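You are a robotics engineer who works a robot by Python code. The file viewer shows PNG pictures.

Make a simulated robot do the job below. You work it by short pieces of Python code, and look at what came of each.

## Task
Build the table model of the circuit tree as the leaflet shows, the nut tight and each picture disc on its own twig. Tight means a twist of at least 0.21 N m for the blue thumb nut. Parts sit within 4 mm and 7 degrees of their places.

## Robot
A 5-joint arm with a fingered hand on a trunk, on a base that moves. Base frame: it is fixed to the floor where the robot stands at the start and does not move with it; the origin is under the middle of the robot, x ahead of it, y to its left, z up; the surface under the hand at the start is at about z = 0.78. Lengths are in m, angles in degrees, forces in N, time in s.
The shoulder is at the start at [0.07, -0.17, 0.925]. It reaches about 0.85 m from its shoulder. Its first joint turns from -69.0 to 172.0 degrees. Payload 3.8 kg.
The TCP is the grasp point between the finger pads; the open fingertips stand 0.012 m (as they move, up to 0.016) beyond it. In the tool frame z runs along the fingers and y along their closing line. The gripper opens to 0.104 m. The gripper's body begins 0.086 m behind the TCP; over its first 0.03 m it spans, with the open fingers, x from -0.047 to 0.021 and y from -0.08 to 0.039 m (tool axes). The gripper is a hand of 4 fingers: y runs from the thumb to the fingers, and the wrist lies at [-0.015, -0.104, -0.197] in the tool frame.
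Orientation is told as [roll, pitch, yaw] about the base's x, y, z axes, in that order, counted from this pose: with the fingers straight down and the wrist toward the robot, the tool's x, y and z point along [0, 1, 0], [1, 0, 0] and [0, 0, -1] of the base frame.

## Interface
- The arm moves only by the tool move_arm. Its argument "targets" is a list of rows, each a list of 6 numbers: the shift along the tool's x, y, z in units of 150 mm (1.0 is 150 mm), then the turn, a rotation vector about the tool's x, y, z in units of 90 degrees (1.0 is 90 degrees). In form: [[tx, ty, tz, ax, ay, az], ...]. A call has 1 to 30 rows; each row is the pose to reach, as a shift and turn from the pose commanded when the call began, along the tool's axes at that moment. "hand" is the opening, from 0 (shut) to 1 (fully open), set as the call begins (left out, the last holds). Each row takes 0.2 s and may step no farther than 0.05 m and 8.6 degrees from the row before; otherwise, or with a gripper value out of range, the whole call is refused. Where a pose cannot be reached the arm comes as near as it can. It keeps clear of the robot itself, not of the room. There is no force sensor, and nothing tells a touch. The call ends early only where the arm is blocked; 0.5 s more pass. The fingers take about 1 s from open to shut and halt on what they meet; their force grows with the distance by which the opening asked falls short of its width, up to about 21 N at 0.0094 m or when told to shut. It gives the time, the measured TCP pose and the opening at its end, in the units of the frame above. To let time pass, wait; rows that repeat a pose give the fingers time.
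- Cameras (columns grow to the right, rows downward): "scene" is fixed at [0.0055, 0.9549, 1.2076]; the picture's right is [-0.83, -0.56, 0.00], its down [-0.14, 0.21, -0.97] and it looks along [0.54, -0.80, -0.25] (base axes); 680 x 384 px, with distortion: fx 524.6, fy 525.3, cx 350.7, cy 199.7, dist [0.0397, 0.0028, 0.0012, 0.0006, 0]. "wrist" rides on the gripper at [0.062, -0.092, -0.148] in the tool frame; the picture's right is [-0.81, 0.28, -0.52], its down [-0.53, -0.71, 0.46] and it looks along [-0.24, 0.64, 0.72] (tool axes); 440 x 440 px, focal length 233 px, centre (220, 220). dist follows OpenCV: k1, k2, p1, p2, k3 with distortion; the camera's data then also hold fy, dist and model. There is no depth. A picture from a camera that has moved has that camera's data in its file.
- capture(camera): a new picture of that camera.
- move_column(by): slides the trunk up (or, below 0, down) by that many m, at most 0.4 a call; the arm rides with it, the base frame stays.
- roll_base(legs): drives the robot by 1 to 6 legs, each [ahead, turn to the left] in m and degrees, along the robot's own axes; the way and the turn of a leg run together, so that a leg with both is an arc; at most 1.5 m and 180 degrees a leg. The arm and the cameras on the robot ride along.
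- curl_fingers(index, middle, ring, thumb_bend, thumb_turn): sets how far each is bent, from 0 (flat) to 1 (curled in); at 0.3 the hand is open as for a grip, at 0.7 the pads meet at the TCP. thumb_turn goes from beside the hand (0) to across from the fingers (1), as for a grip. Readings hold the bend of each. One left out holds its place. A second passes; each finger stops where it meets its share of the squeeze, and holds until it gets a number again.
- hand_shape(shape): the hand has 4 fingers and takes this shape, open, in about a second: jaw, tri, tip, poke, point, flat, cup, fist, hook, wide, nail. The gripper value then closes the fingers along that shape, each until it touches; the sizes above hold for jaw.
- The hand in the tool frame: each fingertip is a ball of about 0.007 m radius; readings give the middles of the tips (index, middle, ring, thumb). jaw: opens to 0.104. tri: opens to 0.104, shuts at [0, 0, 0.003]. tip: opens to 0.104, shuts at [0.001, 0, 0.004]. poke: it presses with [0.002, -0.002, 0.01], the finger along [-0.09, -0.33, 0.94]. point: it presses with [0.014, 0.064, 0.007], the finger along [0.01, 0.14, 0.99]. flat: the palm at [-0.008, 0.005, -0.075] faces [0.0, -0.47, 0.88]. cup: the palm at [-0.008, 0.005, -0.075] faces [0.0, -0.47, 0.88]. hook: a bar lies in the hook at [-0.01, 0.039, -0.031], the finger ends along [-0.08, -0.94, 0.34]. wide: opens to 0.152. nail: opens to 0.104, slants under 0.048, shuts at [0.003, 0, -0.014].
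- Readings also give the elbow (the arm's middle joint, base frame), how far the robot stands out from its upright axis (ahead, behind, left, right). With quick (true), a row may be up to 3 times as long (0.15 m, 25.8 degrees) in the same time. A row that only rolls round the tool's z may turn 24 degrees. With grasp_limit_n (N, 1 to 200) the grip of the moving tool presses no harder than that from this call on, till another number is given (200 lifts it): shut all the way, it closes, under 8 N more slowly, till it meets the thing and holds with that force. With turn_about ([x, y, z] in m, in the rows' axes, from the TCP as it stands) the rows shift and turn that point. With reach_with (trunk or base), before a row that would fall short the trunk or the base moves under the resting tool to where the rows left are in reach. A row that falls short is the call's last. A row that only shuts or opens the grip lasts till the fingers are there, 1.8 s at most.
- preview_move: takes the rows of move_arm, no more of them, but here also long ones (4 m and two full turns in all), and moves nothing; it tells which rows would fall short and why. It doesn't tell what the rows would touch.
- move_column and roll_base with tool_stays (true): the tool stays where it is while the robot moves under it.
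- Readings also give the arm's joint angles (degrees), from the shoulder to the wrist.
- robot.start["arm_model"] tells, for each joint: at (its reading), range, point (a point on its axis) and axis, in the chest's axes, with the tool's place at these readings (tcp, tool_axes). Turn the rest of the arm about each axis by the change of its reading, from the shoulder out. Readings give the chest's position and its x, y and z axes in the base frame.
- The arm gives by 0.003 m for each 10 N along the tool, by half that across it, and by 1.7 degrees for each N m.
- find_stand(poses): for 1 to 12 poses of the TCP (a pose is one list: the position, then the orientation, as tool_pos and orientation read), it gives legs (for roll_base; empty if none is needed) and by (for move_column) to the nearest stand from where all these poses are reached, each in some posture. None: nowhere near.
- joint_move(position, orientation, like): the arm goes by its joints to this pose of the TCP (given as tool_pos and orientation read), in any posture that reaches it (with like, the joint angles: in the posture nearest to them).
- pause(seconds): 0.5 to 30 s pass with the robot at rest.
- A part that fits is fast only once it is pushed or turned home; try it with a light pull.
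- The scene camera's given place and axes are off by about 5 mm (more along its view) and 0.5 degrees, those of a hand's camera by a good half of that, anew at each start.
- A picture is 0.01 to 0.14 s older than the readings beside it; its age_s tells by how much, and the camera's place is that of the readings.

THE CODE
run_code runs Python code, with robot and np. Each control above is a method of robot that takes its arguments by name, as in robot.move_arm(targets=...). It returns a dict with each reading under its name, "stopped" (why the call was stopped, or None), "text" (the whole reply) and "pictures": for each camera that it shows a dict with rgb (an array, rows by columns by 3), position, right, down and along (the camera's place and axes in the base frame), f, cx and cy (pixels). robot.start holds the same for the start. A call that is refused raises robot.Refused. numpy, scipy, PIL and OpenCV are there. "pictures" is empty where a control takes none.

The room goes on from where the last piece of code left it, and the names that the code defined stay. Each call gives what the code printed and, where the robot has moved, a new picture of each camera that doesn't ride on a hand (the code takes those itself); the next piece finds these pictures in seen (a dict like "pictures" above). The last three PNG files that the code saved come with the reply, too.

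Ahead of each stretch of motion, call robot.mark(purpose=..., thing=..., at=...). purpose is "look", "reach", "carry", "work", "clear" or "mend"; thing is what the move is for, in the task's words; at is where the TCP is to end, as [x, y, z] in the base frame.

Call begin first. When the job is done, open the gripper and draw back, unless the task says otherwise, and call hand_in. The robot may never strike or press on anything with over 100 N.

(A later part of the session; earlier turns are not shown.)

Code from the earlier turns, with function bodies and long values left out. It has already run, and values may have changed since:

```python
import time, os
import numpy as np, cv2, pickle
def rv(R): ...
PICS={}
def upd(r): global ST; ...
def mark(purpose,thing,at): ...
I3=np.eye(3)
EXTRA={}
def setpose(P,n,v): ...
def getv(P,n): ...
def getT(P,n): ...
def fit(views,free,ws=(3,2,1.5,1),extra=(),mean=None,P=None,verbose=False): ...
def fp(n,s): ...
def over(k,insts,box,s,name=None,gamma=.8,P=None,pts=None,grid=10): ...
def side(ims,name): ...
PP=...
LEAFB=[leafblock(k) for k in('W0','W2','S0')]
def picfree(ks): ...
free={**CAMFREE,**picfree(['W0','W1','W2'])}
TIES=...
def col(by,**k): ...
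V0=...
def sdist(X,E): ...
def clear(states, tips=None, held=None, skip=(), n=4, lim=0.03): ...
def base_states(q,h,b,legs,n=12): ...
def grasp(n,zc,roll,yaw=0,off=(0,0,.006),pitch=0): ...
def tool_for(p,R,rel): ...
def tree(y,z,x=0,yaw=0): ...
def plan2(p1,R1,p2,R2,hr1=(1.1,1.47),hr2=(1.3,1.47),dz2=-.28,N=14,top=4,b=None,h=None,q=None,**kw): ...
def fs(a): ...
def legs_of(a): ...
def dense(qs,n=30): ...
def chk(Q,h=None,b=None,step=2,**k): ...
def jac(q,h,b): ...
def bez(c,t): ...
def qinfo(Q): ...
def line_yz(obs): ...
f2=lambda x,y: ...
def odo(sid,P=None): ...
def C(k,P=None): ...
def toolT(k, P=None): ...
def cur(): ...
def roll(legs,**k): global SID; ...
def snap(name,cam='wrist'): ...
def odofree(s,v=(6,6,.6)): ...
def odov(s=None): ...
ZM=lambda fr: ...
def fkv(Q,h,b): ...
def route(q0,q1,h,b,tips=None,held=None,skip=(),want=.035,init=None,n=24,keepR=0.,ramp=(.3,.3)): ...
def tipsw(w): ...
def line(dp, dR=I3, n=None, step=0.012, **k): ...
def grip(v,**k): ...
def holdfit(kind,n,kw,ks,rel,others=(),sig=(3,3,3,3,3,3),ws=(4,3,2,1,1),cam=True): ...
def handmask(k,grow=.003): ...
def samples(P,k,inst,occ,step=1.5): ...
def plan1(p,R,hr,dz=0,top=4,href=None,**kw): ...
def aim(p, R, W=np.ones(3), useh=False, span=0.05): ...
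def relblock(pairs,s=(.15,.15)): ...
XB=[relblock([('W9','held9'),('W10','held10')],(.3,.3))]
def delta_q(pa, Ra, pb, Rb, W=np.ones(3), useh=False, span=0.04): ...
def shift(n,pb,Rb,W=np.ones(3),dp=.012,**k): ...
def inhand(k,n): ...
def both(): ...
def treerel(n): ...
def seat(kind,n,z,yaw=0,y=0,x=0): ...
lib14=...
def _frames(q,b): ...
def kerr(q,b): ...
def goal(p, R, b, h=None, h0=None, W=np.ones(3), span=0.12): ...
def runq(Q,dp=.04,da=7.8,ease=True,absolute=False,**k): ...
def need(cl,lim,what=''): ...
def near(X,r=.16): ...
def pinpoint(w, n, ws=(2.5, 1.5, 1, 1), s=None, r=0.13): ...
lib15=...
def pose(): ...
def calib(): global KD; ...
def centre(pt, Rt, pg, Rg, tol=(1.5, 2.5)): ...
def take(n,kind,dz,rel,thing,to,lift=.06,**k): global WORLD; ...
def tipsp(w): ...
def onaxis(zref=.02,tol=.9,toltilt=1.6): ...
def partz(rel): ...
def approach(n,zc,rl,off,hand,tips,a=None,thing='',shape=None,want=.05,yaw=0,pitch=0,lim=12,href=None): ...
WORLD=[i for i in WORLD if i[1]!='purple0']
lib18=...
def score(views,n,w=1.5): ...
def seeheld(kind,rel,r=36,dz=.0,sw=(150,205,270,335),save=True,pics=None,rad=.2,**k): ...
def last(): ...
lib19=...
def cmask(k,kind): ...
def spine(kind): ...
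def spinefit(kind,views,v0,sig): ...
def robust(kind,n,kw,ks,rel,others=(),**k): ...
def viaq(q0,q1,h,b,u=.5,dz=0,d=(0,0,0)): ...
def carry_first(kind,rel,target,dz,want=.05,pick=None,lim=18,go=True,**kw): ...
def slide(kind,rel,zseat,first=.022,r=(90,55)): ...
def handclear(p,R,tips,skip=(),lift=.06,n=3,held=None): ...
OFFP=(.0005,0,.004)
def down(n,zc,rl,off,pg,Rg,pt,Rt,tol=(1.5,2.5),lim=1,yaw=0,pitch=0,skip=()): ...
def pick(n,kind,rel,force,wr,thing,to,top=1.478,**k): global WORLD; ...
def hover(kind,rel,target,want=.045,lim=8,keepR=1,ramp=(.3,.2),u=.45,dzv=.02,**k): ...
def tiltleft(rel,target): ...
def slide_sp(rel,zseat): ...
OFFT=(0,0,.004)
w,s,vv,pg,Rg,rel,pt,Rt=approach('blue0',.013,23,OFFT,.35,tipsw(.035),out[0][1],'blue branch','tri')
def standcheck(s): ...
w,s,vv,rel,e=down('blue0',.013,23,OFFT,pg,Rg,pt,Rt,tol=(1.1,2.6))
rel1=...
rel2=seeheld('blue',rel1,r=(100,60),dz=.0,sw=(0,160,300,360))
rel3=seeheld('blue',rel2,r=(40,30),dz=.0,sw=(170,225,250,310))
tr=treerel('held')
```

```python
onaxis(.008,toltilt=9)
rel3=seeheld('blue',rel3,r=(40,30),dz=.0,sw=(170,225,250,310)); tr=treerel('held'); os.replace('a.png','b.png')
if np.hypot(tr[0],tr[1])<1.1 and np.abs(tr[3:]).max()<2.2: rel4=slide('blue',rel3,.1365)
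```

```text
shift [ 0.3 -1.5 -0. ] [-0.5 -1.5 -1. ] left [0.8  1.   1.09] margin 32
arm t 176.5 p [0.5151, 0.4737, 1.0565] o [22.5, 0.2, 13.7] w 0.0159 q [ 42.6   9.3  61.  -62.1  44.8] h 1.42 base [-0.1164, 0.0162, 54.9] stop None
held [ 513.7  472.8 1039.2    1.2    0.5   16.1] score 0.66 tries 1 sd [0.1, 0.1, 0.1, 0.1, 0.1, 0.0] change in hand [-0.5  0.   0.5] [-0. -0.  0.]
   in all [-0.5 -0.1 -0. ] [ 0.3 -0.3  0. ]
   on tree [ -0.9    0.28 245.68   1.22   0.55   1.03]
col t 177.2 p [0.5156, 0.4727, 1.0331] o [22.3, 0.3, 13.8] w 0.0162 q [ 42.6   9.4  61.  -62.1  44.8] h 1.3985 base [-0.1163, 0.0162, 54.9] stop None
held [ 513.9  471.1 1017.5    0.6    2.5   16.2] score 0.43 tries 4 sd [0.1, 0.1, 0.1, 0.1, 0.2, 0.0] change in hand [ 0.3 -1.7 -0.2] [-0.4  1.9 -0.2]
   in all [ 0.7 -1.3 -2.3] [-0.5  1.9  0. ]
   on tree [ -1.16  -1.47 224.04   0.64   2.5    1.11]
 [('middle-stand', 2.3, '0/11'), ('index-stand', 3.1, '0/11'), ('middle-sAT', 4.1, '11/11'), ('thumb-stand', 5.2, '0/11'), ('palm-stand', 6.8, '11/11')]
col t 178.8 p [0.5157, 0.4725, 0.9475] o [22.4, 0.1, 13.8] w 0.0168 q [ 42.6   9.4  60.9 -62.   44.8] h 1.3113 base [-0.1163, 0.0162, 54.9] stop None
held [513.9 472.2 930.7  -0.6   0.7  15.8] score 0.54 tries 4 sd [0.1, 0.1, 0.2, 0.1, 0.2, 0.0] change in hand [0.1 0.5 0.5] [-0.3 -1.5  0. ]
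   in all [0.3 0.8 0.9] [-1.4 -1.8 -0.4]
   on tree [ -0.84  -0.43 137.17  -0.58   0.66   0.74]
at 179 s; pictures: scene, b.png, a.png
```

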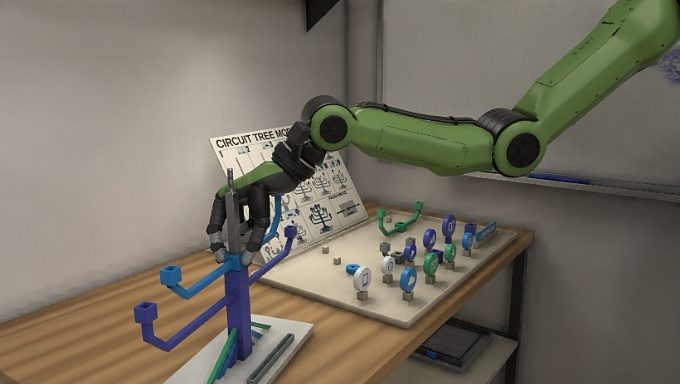

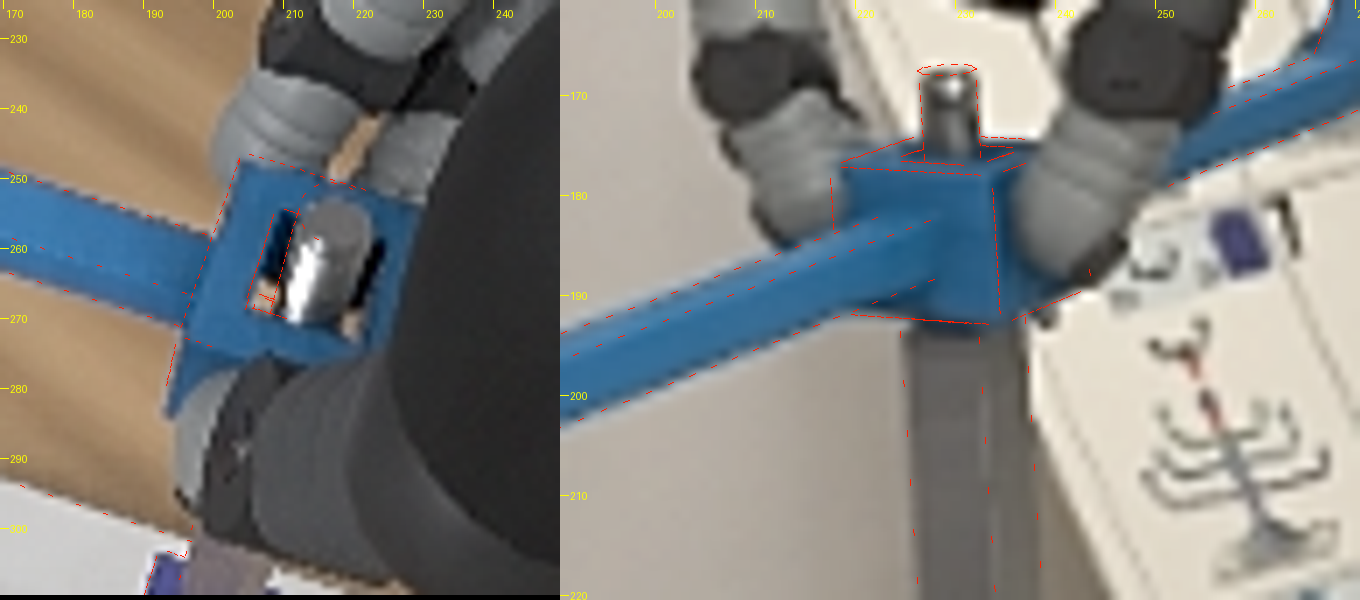

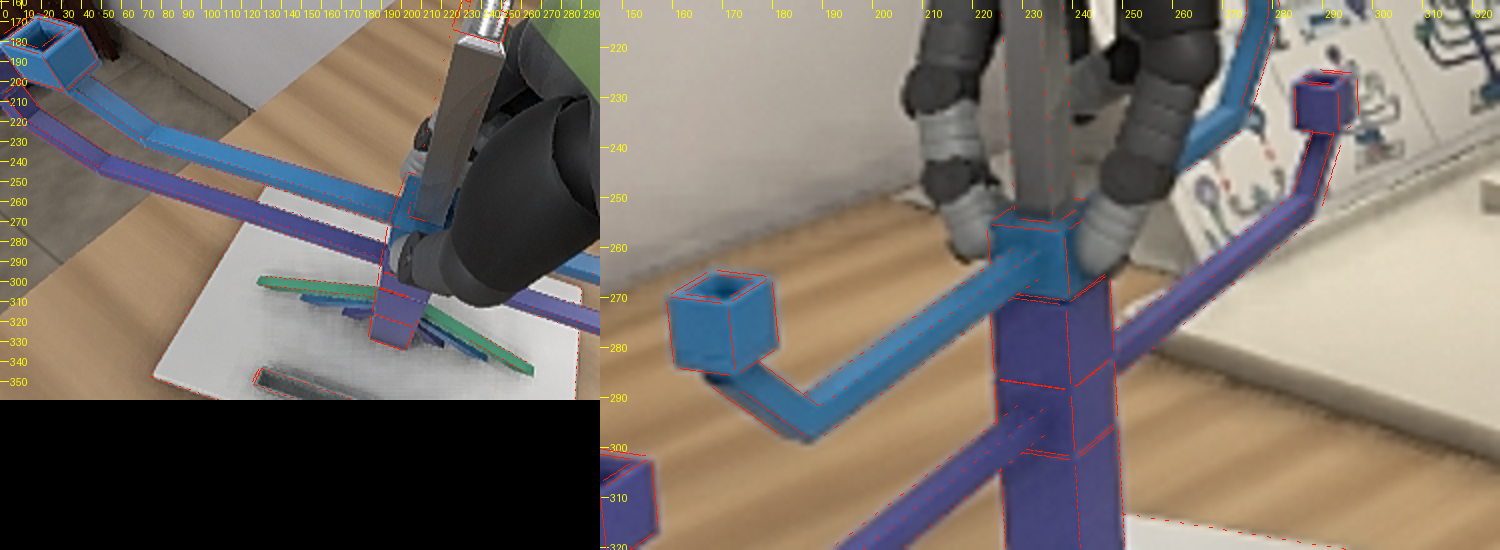

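```python
mark('clear','blue branch',pose()[0]+[0,0,.16])
grip(.42); seat('blue','blueT',.1362)
ks=[k for k,c in PICS.items() if c['cam']=='wrist' and c['st']['tool_pos'][1]>.4 and c['st']['tool_pos'][2]<1.0]; print(ks)
w,s=both()
occs={'W13':['rootT']}
tw=[i for i in WORLD if i[1].endswith('T')]
for k in ks+[w]:
    z=PICS[k]['st']['tool_pos'][2]; V0[k]=[('stand','stand')]+[i+(1,) for i in tw if PP[i[1]+'.z']/1000<z]; free.update(picfree([k]))
V0[w]=[('stand','stand')]+tw; V0[s]=V0[w]
for i in tw: free.update(fp(i[1],[.5,.5,1,.7,.7,.7]))
def onpost(P):
    p,R=getT(P,'stand'); return np.concatenate([(R.T@(getT(P,i[1])[0]-p))[:2]*1000/.25 for i in tw])
keep={k:PP[k] for k in PP if k.split('.')[0] in('sT','sA')}
setpose(PP,'sT',getv(PP,'sTold')); PP['sA.rz']+=90
sg=fit(V0,free,ws=(2,1.5,1,1),extra=LEAFB+TIES+XB+[onpost],mean=ZM(free))
for n in ['stand','cam_wrist','cam_scene']+['pic_'+k for k in ks+[w]]: print(n,getv(PP,n).round(2))
for i in tw: print(i[1],treerel(i[1]))
print({k:round(PP[k],1) for k in PP if k.split('.')[0] in('post','stud','a','b','floor','hub','spT','spS','sock','rod')})
side([over(w,V0[w],(150,130,290,340),4),over(s,V0[s],(190,160,300,330),5)],'a.png')
```

```text
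arm t 180.1 p [0.5158, 0.4724, 0.9474] o [22.4, 0.1, 13.8] w 0.0443 q [ 42.6   9.4  60.9 -62.   44.8] h 1.3113 base [-0.1164, 0.0162, 54.9] stop None
   tips [[0.0087, 0.0293, 0.0041], [-0.0089, 0.0278, 0.0044], [0.0013, -0.0305, 0.0029]]
['W13', 'W22', 'W30', 'W35', 'W43']
stand [514.64 472.64 793.74   0.     0.    15.07]
cam_wrist [ 3.57  0.47  4.11 -0.04 -0.05  0.19]
cam_scene [ 3.43 -0.58  2.8  -0.48  0.16  0.22]
pic_W13 [-0.43 -0.4  -0.44  0.    0.06 -0.07]
pic_W22 [-1.19 -0.66  0.68  0.01  0.01 -0.09]
pic_W30 [ 0.41 -0.07 -0.13 -0.04  0.06 -0.06]
pic_W35 [-0.2  -0.1  -0.06  0.03 -0.13  0.11]
pic_W43 [ 0.41  0.22 -0.01  0.05 -0.07  0.09]
pic_W44 [ 0.39  0.16  0.02  0.03 -0.07  0.07]
rootT [ 0.18  0.05  0.59  0.15 -0.11  0.13]
sTT [-0.01  0.01 50.3   0.01  0.    0.12]
purpleT [ 0.1   0.17 90.58 -0.12  0.24  0.25]
sAT [ -0.06  -0.02 111.23   0.12  -0.06   0.07]
blueT [ -0.42   0.04 135.51   0.12   1.11   0.47]
{'a': 11.9, 'b': 6.3, 'spT.h': 39.9, 'spS.h': 24.8, 'hub.h': 19.8, 'rod.w': 7.8, 'rod.z': 10.0, 'sock.h': 17.0, 'sock.a': 7.9, 'sock.b': 5.8, 'post.h': 244.1, 'post.a': 6.0, 'stud.h': 32.7, 'stud.r': 3.5, 'floor': 784.0}
at 180 s; pictures: scene, a.png
```

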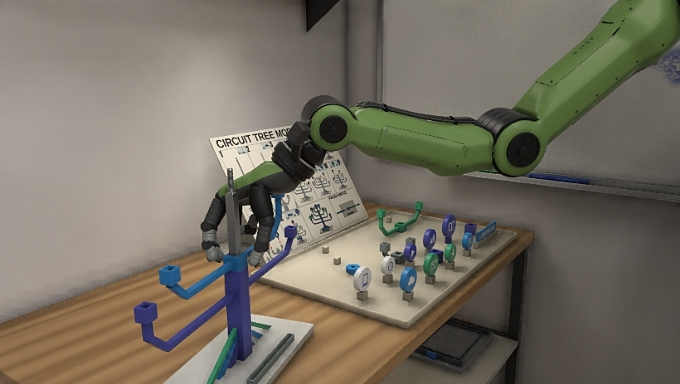

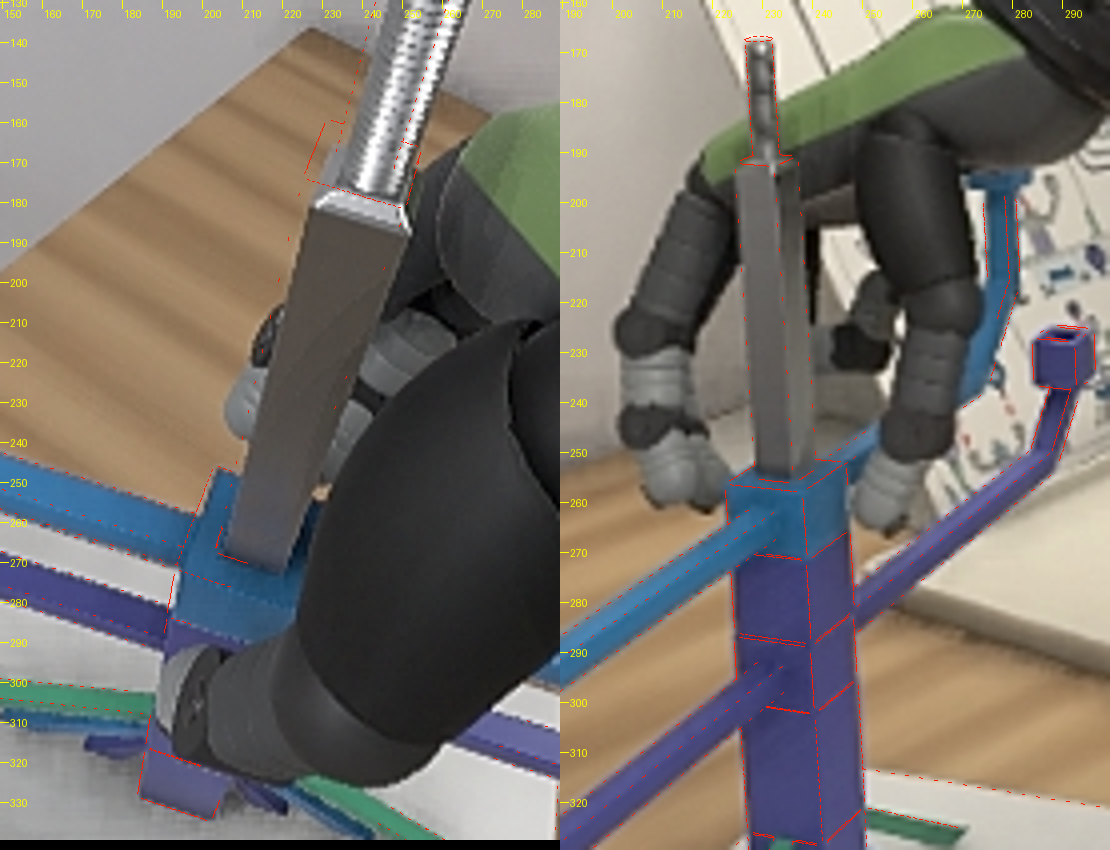

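```python
def picfree(ks):
    d={}
    for k in ks: d.update(fp('pic_'+k,[.9,.9,.9,.1,.1,.1]))
    return d
for k in list(V0):
    if k[0]=='W': free.update(picfree([k]))
for k in ks+[w]: fit({k:V0[k]},picfree([k]),ws=(6,4,3,2,1),mean={x:0 for x in picfree([k])})
sg=fit(V0,free,ws=(3,2,1.5,1),extra=LEAFB+TIES+XB+[onpost],mean=ZM(free))
for n in ['stand','cam_wrist','cam_scene']+['pic_'+k for k in ['W0','W2','W4','W7','W10']+ks+[w]]: print(n,getv(PP,n).round(2))
for i in tw: print(i[1],treerel(i[1]))
over(w,V0[w],(150,130,290,340),4,'a.png')
lib18=lib18.replace("if others: fit({kw:others+[(kind,n,1)]} if n+'.x' in PP and False else {kw:others},pf,ws=(1.5,1),mean={k:0 for k in pf})","p,R=toolT(kw); setpose(PP,n,T2v(p+R@rel[0],R@rel[1]))\n    if others: fit({kw:others+[(kind,n,1)]},pf,ws=(4,2.5,1.5,1),mean={k:0 for k in pf})")
exec(lib18); exec(lib19)
lib14=lib14.replace("ws=(2.5,1.5,1,1),s=None","ws=(3.5,2.5,1.5,1),s=None"); exec(lib14); exec(lib15)
PP['sC.rz']-=90
for dy in(0,5,10):
    pg,Rg,rel=grasp('sC',.0165,21,yaw=dy,off=OFFP); print(dy,handclear(pg,Rg,tipsp(.035),skip=('sC',),n=4,lift=.1))
pg,Rg,rel=grasp('sC',.0165,21,yaw=7,off=OFFP); pp_,Rp_=tool_for(*tree(0,.3),rel)
out=plan2(pg,Rg,pp_,Rp_,hr1=(1.3,1.41),hr2=(1.44,1.485),dz2=-.15,top=5,h=1.39)
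```

```text
stand [514.54 472.6  793.76   0.     0.    15.1 ]
cam_wrist [ 3.12  0.46  4.26 -0.06 -0.01  0.14]
cam_scene [ 3.29 -0.53  3.69 -0.49  0.16  0.21]
pic_W0 [-0.49 -0.44  0.51  0.05 -0.02  0.03]
pic_W2 [ 0.38  0.66 -0.32 -0.02  0.   -0.04]
pic_W4 [ 1.85 -0.52 -0.03  0.01 -0.02  0.08]
pic_W7 [ 1.02  0.45  1.12  0.01 -0.02  0.04]
pic_W10 [-0.14 -0.49  0.17 -0.12  0.02 -0.04]
pic_W13 [-0.02 -0.37 -0.6   0.02  0.03 -0.05]
pic_W22 [-0.69 -0.61  0.67  0.01 -0.06 -0.08]
pic_W30 [ 0.9  -0.18 -0.11 -0.07  0.01 -0.03]
pic_W35 [-1.01 -0.5  -0.16 -0.01 -0.05  0.02]
pic_W43 [-0.54  0.09 -0.14  0.07  0.03  0.03]
pic_W44 [-0.47 -0.32  0.26 -0.04  0.02  0.05]
rootT [ 0.17  0.03  0.67  0.17 -0.09  0.05]
sTT [ 0.01 -0.02 50.45  0.06  0.04  0.19]
purpleT [ 0.19  0.09 90.47 -0.07  0.2   0.28]
sAT [ -0.05  -0.04 111.35   0.19  -0.09   0.1 ]
blueT [ -0.5    0.03 135.62   0.08   0.7    0.61]
0 [('ring-sign0', 1.2), ('index-ledge', 13.3), ('index-rim', 19.6), ('middle-sign0', 20.2)]
5 [('ring-sign0', 3.2), ('index-ledge', 13.5), ('palm-ledge', 15.4), ('ring-ledge', 18.8)]
10 [('ring-sign0', 5.4), ('palm-ledge', 10.6), ('index-ledge', 13.9), ('ring-ledge', 14.6)]
8.6 leg 0/0.06/-5 at (-0.08 0.06 50) h1.40 q[-44, 47, 80, -54, 161] -> leg 0/0.00/-8 at (-0.08 0.06 42) h1.44 q[41, -4, 72, -72, 28]
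13.4 leg 0/0.10/-5 at (-0.06 0.10 50) h1.38 q[-54, 51, 84, -52, 169] -> leg 0/-0.02/-9 at (-0.07 0.08 41) h1.44 q[38, -5, 78, -75, 27]
19.7 leg 0/0.08/40 at (-0.10 0.09 95) h1.40 q[-60, 24, 36, -14, -165] -> leg 0/0.00/-60 at (-0.10 0.09 35) h1.44 q[44, -9, 67, -70, 23]
21.2 leg 0/0.08/31 at (-0.09 0.09 86) h1.40 q[-63, 31, 51, -25, -168] -> leg 0/0.00/-49 at (-0.09 0.09 37) h1.44 q[42, -7, 71, -72, 25]
25.9 leg 0/0.10/54 at (-0.10 0.11 109) h1.34 q[-64, 15, 21, 2, -157] -> leg 0/-0.10/-69 at (-0.13 0.02 40) h1.44 q[58, -5, 39, -55, 28]
at 180 s; pictures: a.png
```

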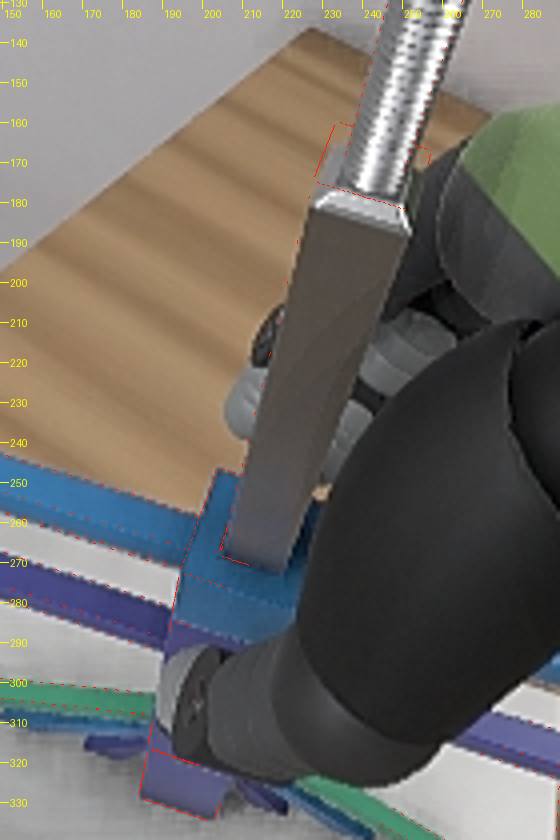

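```python
def approach(n,zc,rl,off,hand,tips,a=None,thing='',shape=None,want=.05,yaw=0,pitch=0,lim=10,href=None,short=0.,fitit=True):
    pg,Rg,rel=grasp(n,zc,rl,yaw=yaw,off=off,pitch=pitch); mark('reach',thing,pg); q,h,b=cur()
    if a is not None and legs_of(a): need(clear(base_states(q,h,b,legs_of(a)),lim=.05),12,'base'); roll(legs_of(a))
    if shape: upd(robot.hand_shape(shape=shape))
    calib(); q,h,b=cur(); qg,hs,m,er=goal(pg,Rg,b,h0=href or a[6]); print('goal',qg.round(1),round(hs,3),'margin',round(m),'tilt left',er.round(2),'way down',round(h-hs,3))
    if short:
        xh=np.cross(Rg[:,1],[0,0,-1.]); qg=goal(pg-xh*short,Rg,b,hs)[0]
    Q=route(q,qg,h,b,want=want,tips=tips); need(chk(Q[:20],lim=.05),lim,'open'); need(chk(Q,tips=tips,lim=.05,step=1),lim,qinfo(Q)); runq(Q,absolute=True,hand=hand)
    w,s=both()
    if not fitit: return w,s
    vv=pinpoint(w,n); pg,Rg,rel=grasp(n,zc,rl,yaw=yaw,off=off,pitch=pitch); pt,Rt=toolT(w); print('to go',((pg-pt)*1000).round(1),np.degrees(rv(Rg@Rt.T)).round(1),'width',ST['width'])
    return w,s,vv,pg,Rg,rel,pt,Rt
col(1.48-cur()[1])
w,s=approach('sC',.017,20.5,OFFP,.34,tipsp(.035),out[0][1],'short spacer','tip',yaw=7,short=.025,fitit=False)
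vv=near(getT(PP,'sC')[0],.13); over(w,vv,(100,170,320,420),4,'a.png')
```

```text
col t 182.8 p [0.5145, 0.4724, 1.1139] o [22.4, 0.0, 13.8] w 0.0448 q [ 42.4   9.4  60.9 -61.9  44.8] h 1.4802 base [-0.1164, 0.0162, 54.9] stop None
base [('thumb-stand', 34.5, '5/11'), ('middle-stand', 36.2, '0/11'), ('index-stand', 43.4, '0/11')]
roll t 184.4 p [0.5879, 0.4627, 1.1171] o [22.5, 0.1, 8.8] w 0.0448 q [ 42.6   9.3  61.  -62.   44.8] h 1.4805 base [-0.0765, 0.0652, 50.0] stop None
goal [-43.2  46.   78.3 -53.3 159.7] 1.407 margin 12 tilt left 0.0 way down 0.073
open [('thumb-blueT', 30.8, '6/10'), ('thumb-stand', 43.7, '0/10')]
margin [17.0, 34.0, 51.0, 52.0, 10.0] jump 2.4 [('index-ledge', 10.8, '59/60'), ('palm-ledge', 12.5, '59/60'), ('ring-ledge', 13.3, '59/60'), ('middle-ledge', 19.3, '59/60')]
arm t 190.3 p [0.4221, -0.2639, 0.8801] o [19.5, 0.7, -76.1] w 0.0361 q [-47.1  46.1  81.2 -53.4 161.9] h 1.4796 base [-0.0765, 0.0651, 50.0] stop None
at 190 s; pictures: scene, a.png
```

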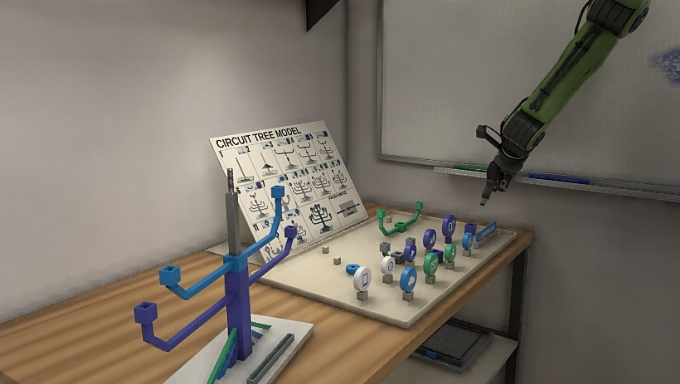

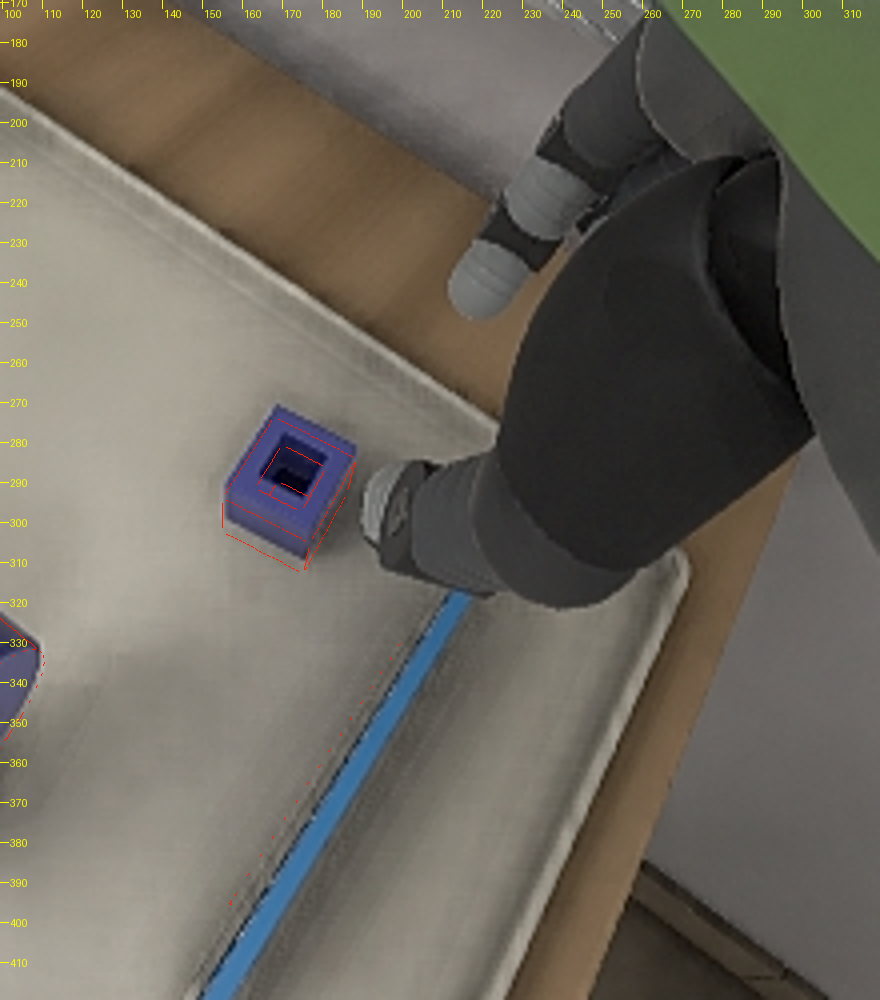

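```python
EXTRA['sholder']=lambda m,P,cam:(m.boxes.append((np.array([0,0,.006]),I3,np.array([.005,.064,.006]))),m)[1]
PP.update({'sign.t':4,'sign.h':28,'sign.l':120}); setpose(PP,'sign0',[398.5,-236,788,0,0,-1.3]); PP['sC.y']-=3
setpose(PP,'sh',[398.5,-236,784,0,0,-1.3])
vw=[('spS','sC'),('sign','sign0'),('d_book','book0'),('sholder','sh',1),('d_search','search0',1)]
pf=picfree([w]); sg=fit({w:vw,'S0':vw},{**pf,**fp('sC',[3,3,.1,0,0,6]),**fp('sign0',[3,4,3,0,0,1]),**fp('book0',[1,1,1,0,0,1]),'sign.t':1,'sign.h':3,'sign.l':3},ws=(3,2,1.5,1,1),mean={k:0 for k in pf})
print(getv(PP,'sC').round(1),getv(PP,'sign0').round(1),getv(PP,'book0').round(1),[round(PP['sign.'+k],1) for k in 'thl'],getv(PP,'pic_'+w).round(2))
side([over(w,vw,(60,260,240,440),5),over('S0',vw,(435,210,505,255),12)],'a.png')
for dy in(0,4,7):
    pg,Rg,rel=grasp('sC',.017,21,yaw=dy,off=OFFP); print(dy,handclear(pg,Rg,tipsp(.035),skip=('sC',),n=4,lift=.08))
```

```text
[ 451.2 -258.6  783.9    0.     0.   -83.1] [ 400.1 -235.2  787.5    0.     0.    -1.2] [ 470.5 -168.6  827.8    0.     0.    -1. ] [4.2, 27.5, 120.2] [-0.17  0.43 -0.15 -0.06  0.03 -0.01]
Traceback (most recent call last):
  File "code77", line 8, in <module>
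    side([over(w,vw,(60,260,240,440),5),over('S0',vw,(435,210,505,255),12)],'a.png')
          ~~~~^^^^^^^^^^^^^^^^^^^^^^^^^
ValueError: matmul: Input operand 1 has a mismatch in its core dimension 0, with gufunc signature (n?,k),(k,m?)->(n?,m?) (size 3 is different from 0)
at 190 s; pictures: none, as the robot has not moved
```

```python
vw=[i for i in vw if i[0]!='sholder']
side([over(w,vw,(60,260,240,440),4),over('S0',vw,(435,210,505,255),10)],'a.png')
for dy in(0,4,7):
    pg,Rg,rel=grasp('sC',.017,21,yaw=dy,off=OFFP); print(dy,handclear(pg,Rg,tipsp(.035),skip=('sC',),n=4,lift=.08))
```

```text
0 [('ring-sign0', 6.1), ('index-ledge', 11.1), ('index-rim', 18.1), ('palm-ledge', 18.8)]
4 [('ring-sign0', 7.8), ('index-ledge', 11.1), ('palm-ledge', 14.6), ('ring-ledge', 17.8)]
7 [('ring-sign0', 9.2), ('index-ledge', 11.3), ('palm-ledge', 11.6), ('ring-ledge', 15.2)]
at 190 s; pictures: a.png
```

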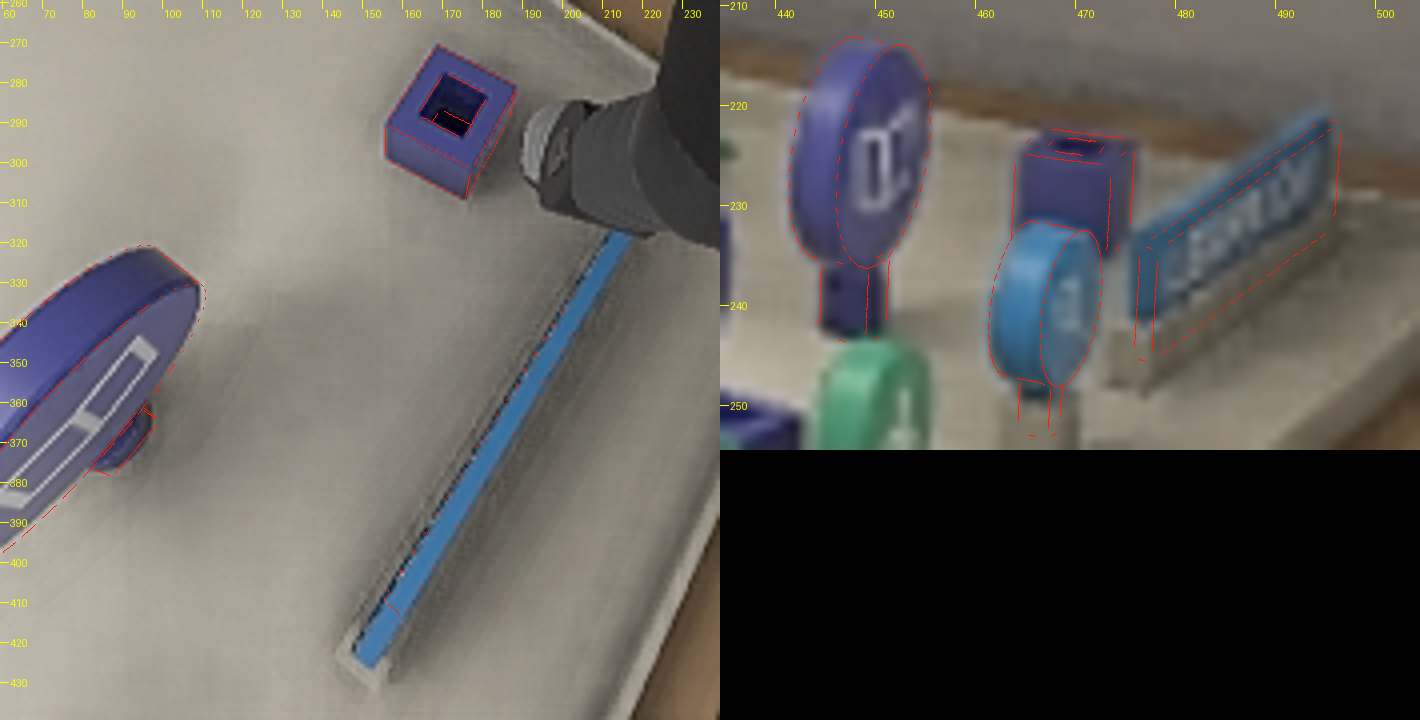

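```python
def finish_approach(n,zc,rl,off,yaw=0,pitch=0,drop=.075,lim=6):
    pg,Rg,rel=grasp(n,zc,rl,yaw=yaw,off=off,pitch=pitch); q,h,b=cur(); pt,Rt=toolT(last()[0])
    q1,hs,m,er=delta_q(pt-[0,0,0],Rt,np.r_[pg[:2],pt[2]],Rg) if drop is None else (None,)*4
    if drop is not None:
        qg,hs,m,er=goal(pg,Rg,b,h0=h-drop); q1=qg
    print('goal',q1.round(1),round(h-hs,3),round(m),er.round(2)); Q=dense([q,q1],12); need(chk(Q,lim=.04),lim); runq(Q,absolute=True,dp=.015,da=3,ease=False)
    w,s=both(); vv=pinpoint(w,n); pg,Rg,rel=grasp(n,zc,rl,yaw=yaw,off=off,pitch=pitch); pt,Rt=toolT(w); print('to go',((pg-pt)*1000).round(1),np.degrees(rv(Rg@Rt.T)).round(1))
    return w,s,vv,pg,Rg,rel,pt,Rt
setpose(PP,'sign0',[397.5,-227,790,0,0,-1.2])
w,s,vv,pg,Rg,rel,pt,Rt=finish_approach('sC',.017,21,OFFP,yaw=4)
w,s,vv,rel,e=down('sC',.017,21,OFFP,pg,Rg,pt,Rt,yaw=4)
if np.abs(e).max()<3:
    rel1=pick('sC','spS',rel,6,(.017,.026),'short spacer',tool_for(*tree(0,.156),rel)[0],dz=.01)
```

```text
goal [-39.6  43.8  74.4 -53.7 159.4] 0.061 13 0.01
 [('index-ledge', 9.3, '0/7'), ('palm-ledge', 11.9, '1/7'), ('ring-ledge', 12.3, '0/7'), ('middle-ledge', 17.7, '0/7')]
arm t 191.2 p [0.4476, -0.2586, 0.8659] o [20.8, 0.0, -79.2] w 0.0361 q [-39.3  43.7  74.4 -53.8 158.9] h 1.4796 base [-0.0765, 0.0651, 50.0] stop None
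sC [ 451.3 -258.4  783.9    0.     0.   -83. ] pic [ 0.9   0.66  0.84 -0.01 -0.16 -0.26]
to go [  2.    1.  -60.2] [-0.  -0.1 -0.2]
off along x 2.1, along closing 0.6, down 60.2 [-0.  -0.1 -0.2]
arm t 191.7 p [0.4502, -0.256, 0.8653] o [20.8, 0.0, -79.2] w 0.0361 q [-38.9  43.7  74.  -53.8 158.6] h 1.4796 base [-0.0765, 0.0651, 50.0] stop None
  now [  0.8   0.4 -60.4] [-0. -0.  0.]
sC [ 450.9 -258.6  783.9    0.     0.   -82.6] pic [-0.84  0.16 -0.01 -0.12 -0.03 -0.28]
 [('index-sC', 5.3), ('thumb-sC', 6.8), ('ring-sign0', 10.2), ('palm-ledge', 14.6)]
col t 193.0 p [0.4503, -0.2573, 0.8051] o [20.8, 0.0, -79.2] w 0.0361 q [-38.7  43.6  73.6 -53.5 158.4] h 1.4207 base [-0.0765, 0.0651, 50.0] stop None
sC [ 450.6 -258.8  784.     0.     0.   -83. ] pic [-1.36 -1.47  0.11 -0.26  0.1  -0.26]
left [ 0.3 -0.3 -1.5]
arm t 194.5 p [0.4503, -0.2575, 0.8048] o [20.8, 0.1, -79.2] w 0.0211 q [-38.6  43.5  73.6 -53.4 158.3] h 1.4207 base [-0.0766, 0.065, 50.0] stop None
   tips [[-0.001, 0.0181, 0.0042], [-0.0085, -0.0025, -0.053], [0.0, -0.0165, 0.0033]]
col t 195.7 p [0.4492, -0.2563, 0.8615] o [20.8, 0.0, -79.2] w 0.0211 q [-38.8  43.7  74.  -53.7 158.6] h 1.4768 base [-0.0766, 0.065, 50.0] stop None
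   tips 0.0211 [[-0.001, 0.0181, 0.0042], [-0.0081, -0.0017, -0.0595], [0.0, -0.0165, 0.0033]]
held [ 450.7 -258.8  841.    -0.2   -0.4  -81.4] score 0.76 tries 1 sd [0.4, 0.6, 0.7, 0.8, 1.1, 0.7] change in hand [-0.1  0.3 -1. ] [-0.4 -0.2  1.7]
at 196 s; pictures: scene, b.png, a.png
```

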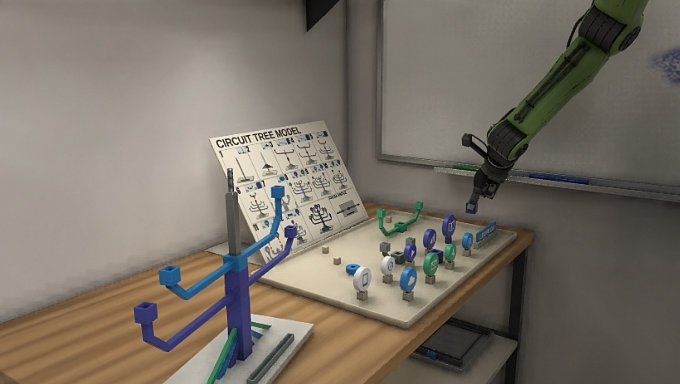

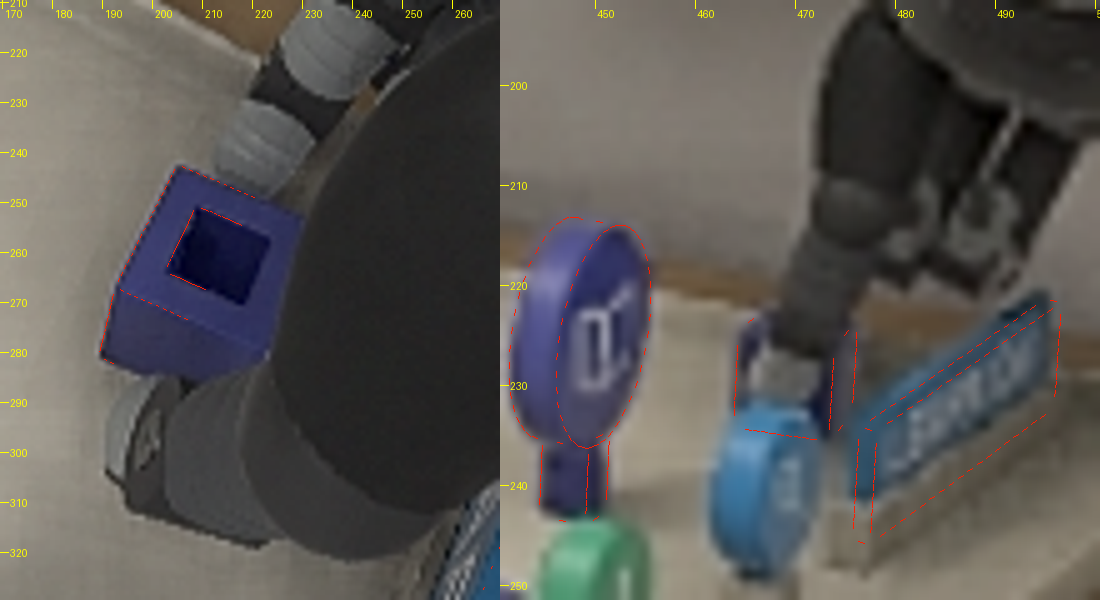

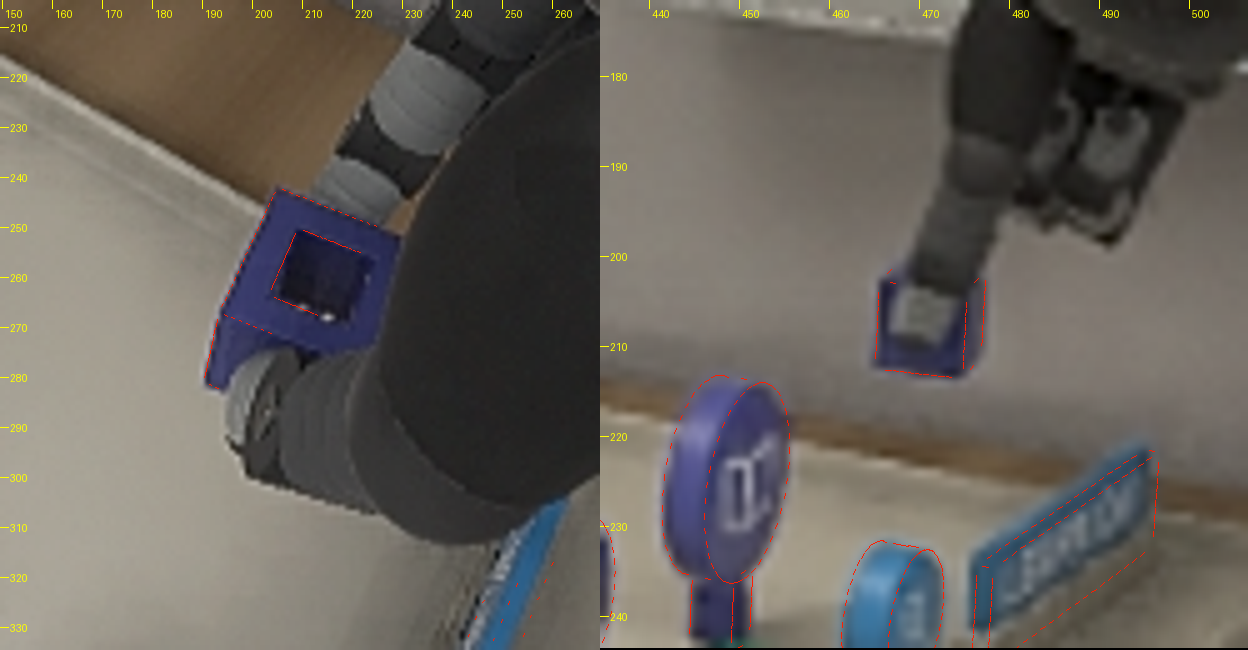

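```python
tg=tree(0,.296); er,m=tiltleft(rel1,tg)
if er>1.0: Q,a=carry_first('spS',rel1,tg,-.14,pick=0,lim=8)
else: hover('spS',rel1,tg,lim=8)
rel2=seeheld('spS',rel1,r=44)
```

```text
from here: [ 34.   5.  77. -70.  39.] margin 28 tilt left 0.25
goal [ 34.3   4.9  77.3 -70.4  38.5] margin 28 tilt left 0.24
margin [27.0, 28.0, 51.0, 41.0, 15.0] jump 2.1 [('held-stand', 19.3, '58/60'), ('palm-ledge', 23.8, '0/60'), ('ring-ledge', 25.5, '0/60'), ('index-ledge', 26.1, '0/60')]
arm t 200.7 p [0.5161, 0.4716, 1.1136] o [20.5, 0.3, 17.3] w 0.0211 q [ 35.    5.   76.5 -70.4  38.2] h 1.4768 base [-0.0766, 0.065, 50.0] stop None
held [ 515.5  472.1 1092.6   -0.7    1.5   15.1] score 0.73 tries 1 sd [0.3, 0.3, 0.2, 0.7, 0.8, 0.7] change in hand [ 0.1 -1.2 -0.8] [-0.2  1.6  0.4]
   on tree [  0.8   -0.72 298.88  -0.68   1.53   0.04]
at 201 s; pictures: scene, a.png
```

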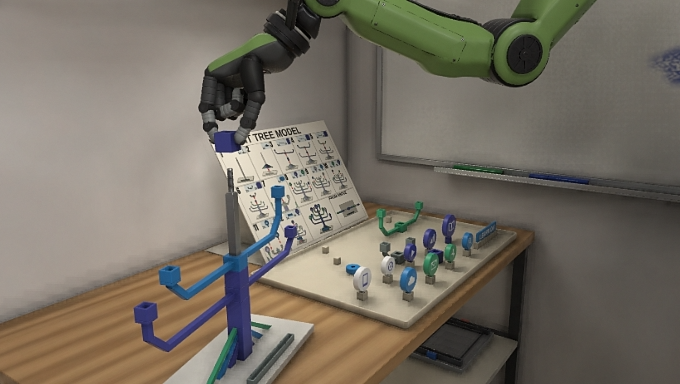

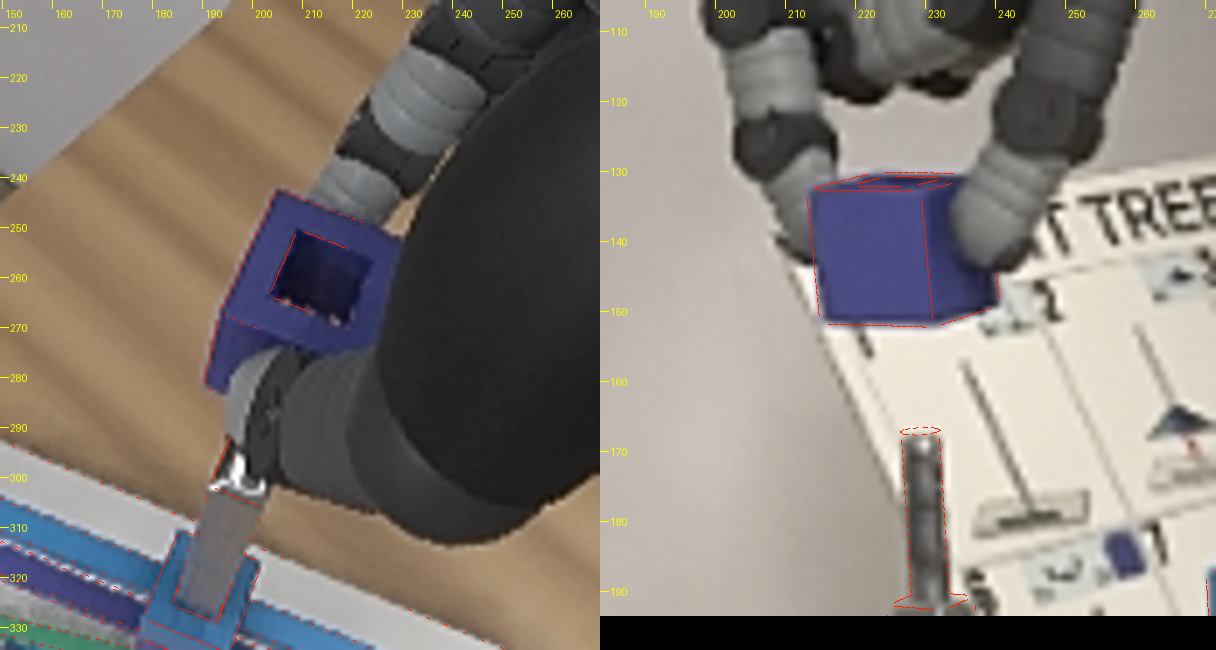

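```python
def slide_sp(rel,zseat,tol=1.5):
    onaxis(.008,tol=tol,toltilt=2.2)
    q,h,b=cur(); d=partz(rel)-zseat; need(clear([(q,h-x,b) for x in np.linspace(0,d,12)],lim=.05,n=5),.5)
    col(-d); return seeheld('spS',rel,r=44,dz=.0)
rel3=slide_sp(rel2,.156)
```

```text
[('thumb-stand', 0.1, '6/11'), ('index-stand', 8.6, '6/11'), ('palm-stand', 9.1, '11/11'), ('thumb-blueT', 10.5, '11/11'), ('middle-stand', 11.2, '9/11')]
Traceback (most recent call last):
  File "code81", line 6, in <module>
    rel3=slide_sp(rel2,.156)
  File "code81", line 4, in slide_sp
    q,h,b=cur(); d=partz(rel)-zseat; need(clear([(q,h-x,b) for x in np.linspace(0,d,12)],lim=.05,n=5),.5)
                                     ~~~~^^^^^^^^^^^^^^^^^^^^^^^^^^^^^^^^^^^^^^^^^^^^^^^^^^^^^^^^^^^^^^^^
Blocked: too close: [('thumb-stand', 0.1, '6/11'), ('index-stand', 8.6, '6/11'), ('palm-stand', 9.1, '11/11'), ('thumb-blueT', 10.5, '11/11'), ('middle-stand', 11.2, '9/11')]
at 201 s; pictures: none, as the robot has not moved
```

```python
def slidecheck(d,lim=.5):
    pt,Rt=pose(); need(handclear(pt-[0,0,d],Rt,ST['fingertips'],lift=d,n=5),lim)
    q,h,b=cur(); c=[x for x in clear([(q,h-x,b) for x in np.linspace(0,d,6)],lim=.03,n=20) if x[0].startswith('arm')]; need(c,8,'arm')
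def slide_sp(rel,zseat,tol=1.5):
    onaxis(.008,tol=tol,toltilt=2.2); d=partz(rel)-zseat; slidecheck(d)
    col(-d); return seeheld('spS',rel,r=44,dz=.0)
rel3=slide_sp(rel2,.156)
```

```text
[('thumb-stand', 2.6), ('index-stand', 6.1), ('palm-stand', 11.0), ('thumb-blueT', 11.2), ('index-blueT', 11.4)]
arm []
col t 203.0 p [0.5151, 0.4711, 0.9715] o [20.6, 0.2, 17.1] w 0.021 q [ 35.    4.9  76.7 -70.5  38.3] h 1.3328 base [-0.0766, 0.065, 50.0] stop None
held [515.  472.2 949.4   0.2  -0.2  15.4] score 0.69 tries 1 sd [0.4, 0.3, 0.3, 0.9, 1.1, 0.8] change in hand [ 0.4  0.1 -0.1] [ 0.6 -1.6  0.3]
   on tree [  0.31  -0.53 155.61   0.18  -0.2    0.31]
at 203 s; pictures: scene, a.png
```

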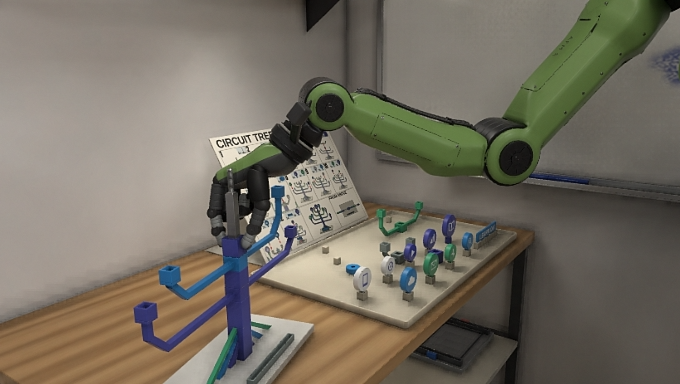

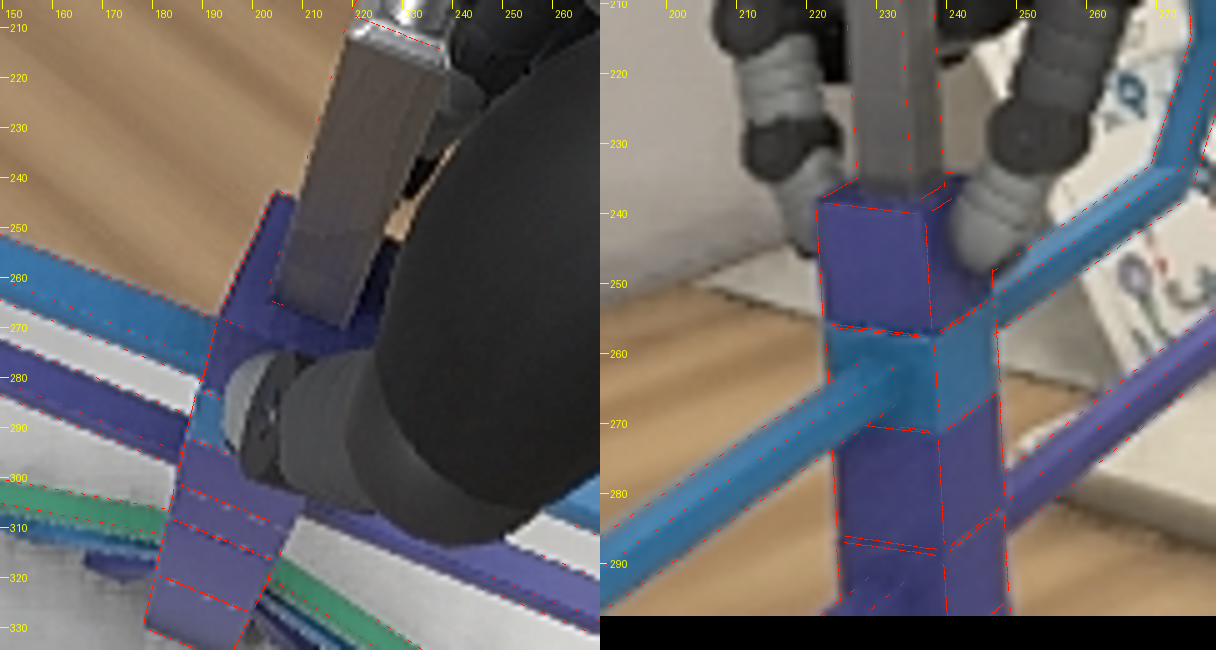

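```python
mark('clear','short spacer',pose()[0]+[0,0,.14])
grip(.40); seat('spS','sCT',.1556)
pg,Rg,rel=grasp('green0',.013,23,off=OFFT); pp_,Rp_=tool_for(*tree(0,.3),rel); print(handclear(pg,Rg,tipsw(.035),n=6,lift=.1))
out=plan2(pg,Rg,pp_,Rp_,hr1=(1.3,1.39),hr2=(1.45,1.485),dz2=-.12,top=4,h=1.38)
col(1.478-cur()[1])
w,s,vv,pg,Rg,rel,pt,Rt=approach('green0',.013,23,OFFT,.35,tipsw(.035),out[0][1],'green branch','tri')
```

```text
arm t 204.6 p [0.515, 0.471, 0.9695] o [20.6, 0.2, 17.1] w 0.0407 q [ 35.    4.9  76.6 -70.4  38.3] h 1.3329 base [-0.0766, 0.065, 50.0] stop None
   tips [[0.0004, 0.029, 0.0041], [-0.0091, -0.0039, -0.0476], [0.0001, -0.0293, 0.0034]]
[('index-green0', 5.9), ('middle-green0', 5.9), ('thumb-green0', 7.3), ('ring-green0', 14.5), ('wrist-ledge', 23.3), ('palm-green0', 25.9)]
7.2 leg 0/0.00/3 at (-0.08 0.07 53) h1.30 q[-42, 64, 48, 22, 119] -> leg 0/0.00/-3 at (-0.08 0.07 50) h1.45 q[35, 5, 81, -74, 41]
7.4 leg 0/0.04/0 at (-0.05 0.10 50) h1.31 q[-42, 63, 48, 24, 115] -> leg 0/0.00/-1 at (-0.05 0.10 49) h1.45 q[29, 5, 92, -78, 41]
7.6 leg 0/-0.04/8 at (-0.10 0.03 58) h1.30 q[-41, 63, 43, 23, 121] -> leg 0/0.00/-7 at (-0.10 0.03 51) h1.45 q[41, 6, 69, -68, 42]
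7.8 leg 0/0.08/0 at (-0.03 0.13 50) h1.32 q[-40, 59, 41, 30, 111] -> leg 0/0.00/-2 at (-0.03 0.13 48) h1.45 q[23, 4, 101, -82, 41]
col t 207.0 p [0.5164, 0.4705, 1.1136] o [20.5, 0.3, 17.1] w 0.0406 q [ 35.    5.   76.5 -70.4  38.3] h 1.4772 base [-0.0766, 0.065, 50.0] stop None
base [('thumb-stand', 39.2, '0/11'), ('index-stand', 41.5, '2/11'), ('ring-stand', 50.0, '11/11')]
roll t 208.0 p [0.4948, 0.5005, 1.1146] o [20.6, 0.2, 20.2] w 0.0406 q [ 35.1   5.   76.5 -70.4  38.3] h 1.477 base [-0.08, 0.0661, 52.9] stop None
goal [-42.2  65.7  48.1  22.5 119.8] 1.294 margin 24 tilt left 0.01 way down 0.183
open [('thumb-blueT', 33.6, '10/10'), ('thumb-stand', 49.8, '4/10')]
margin [24.0, 29.0, 46.0, 46.0, 52.0] jump 1.7 [('middle-stand', 45.6, '0/60'), ('thumb-stand', 49.4, '3/60'), ('thumb-blueT', 49.8, '20/60')]
arm t 216.1 p [0.608, -0.1902, 0.9838] o [23.1, 0.1, -1.2] w 0.0356 q [-42.4  65.7  48.   22.7 119.7] h 1.4772 base [-0.0799, 0.0662, 52.8] stop None
green0 [ 608.3 -185.1  784.     0.     0.    -1.4] pic [ 0.36  0.74  0.72 -0.    0.02 -0.01]
to go [  -0.5    4.4 -183.4] [-0.  -0.1 -0.2] width 0.0356
at 216 s; pictures: scene
```

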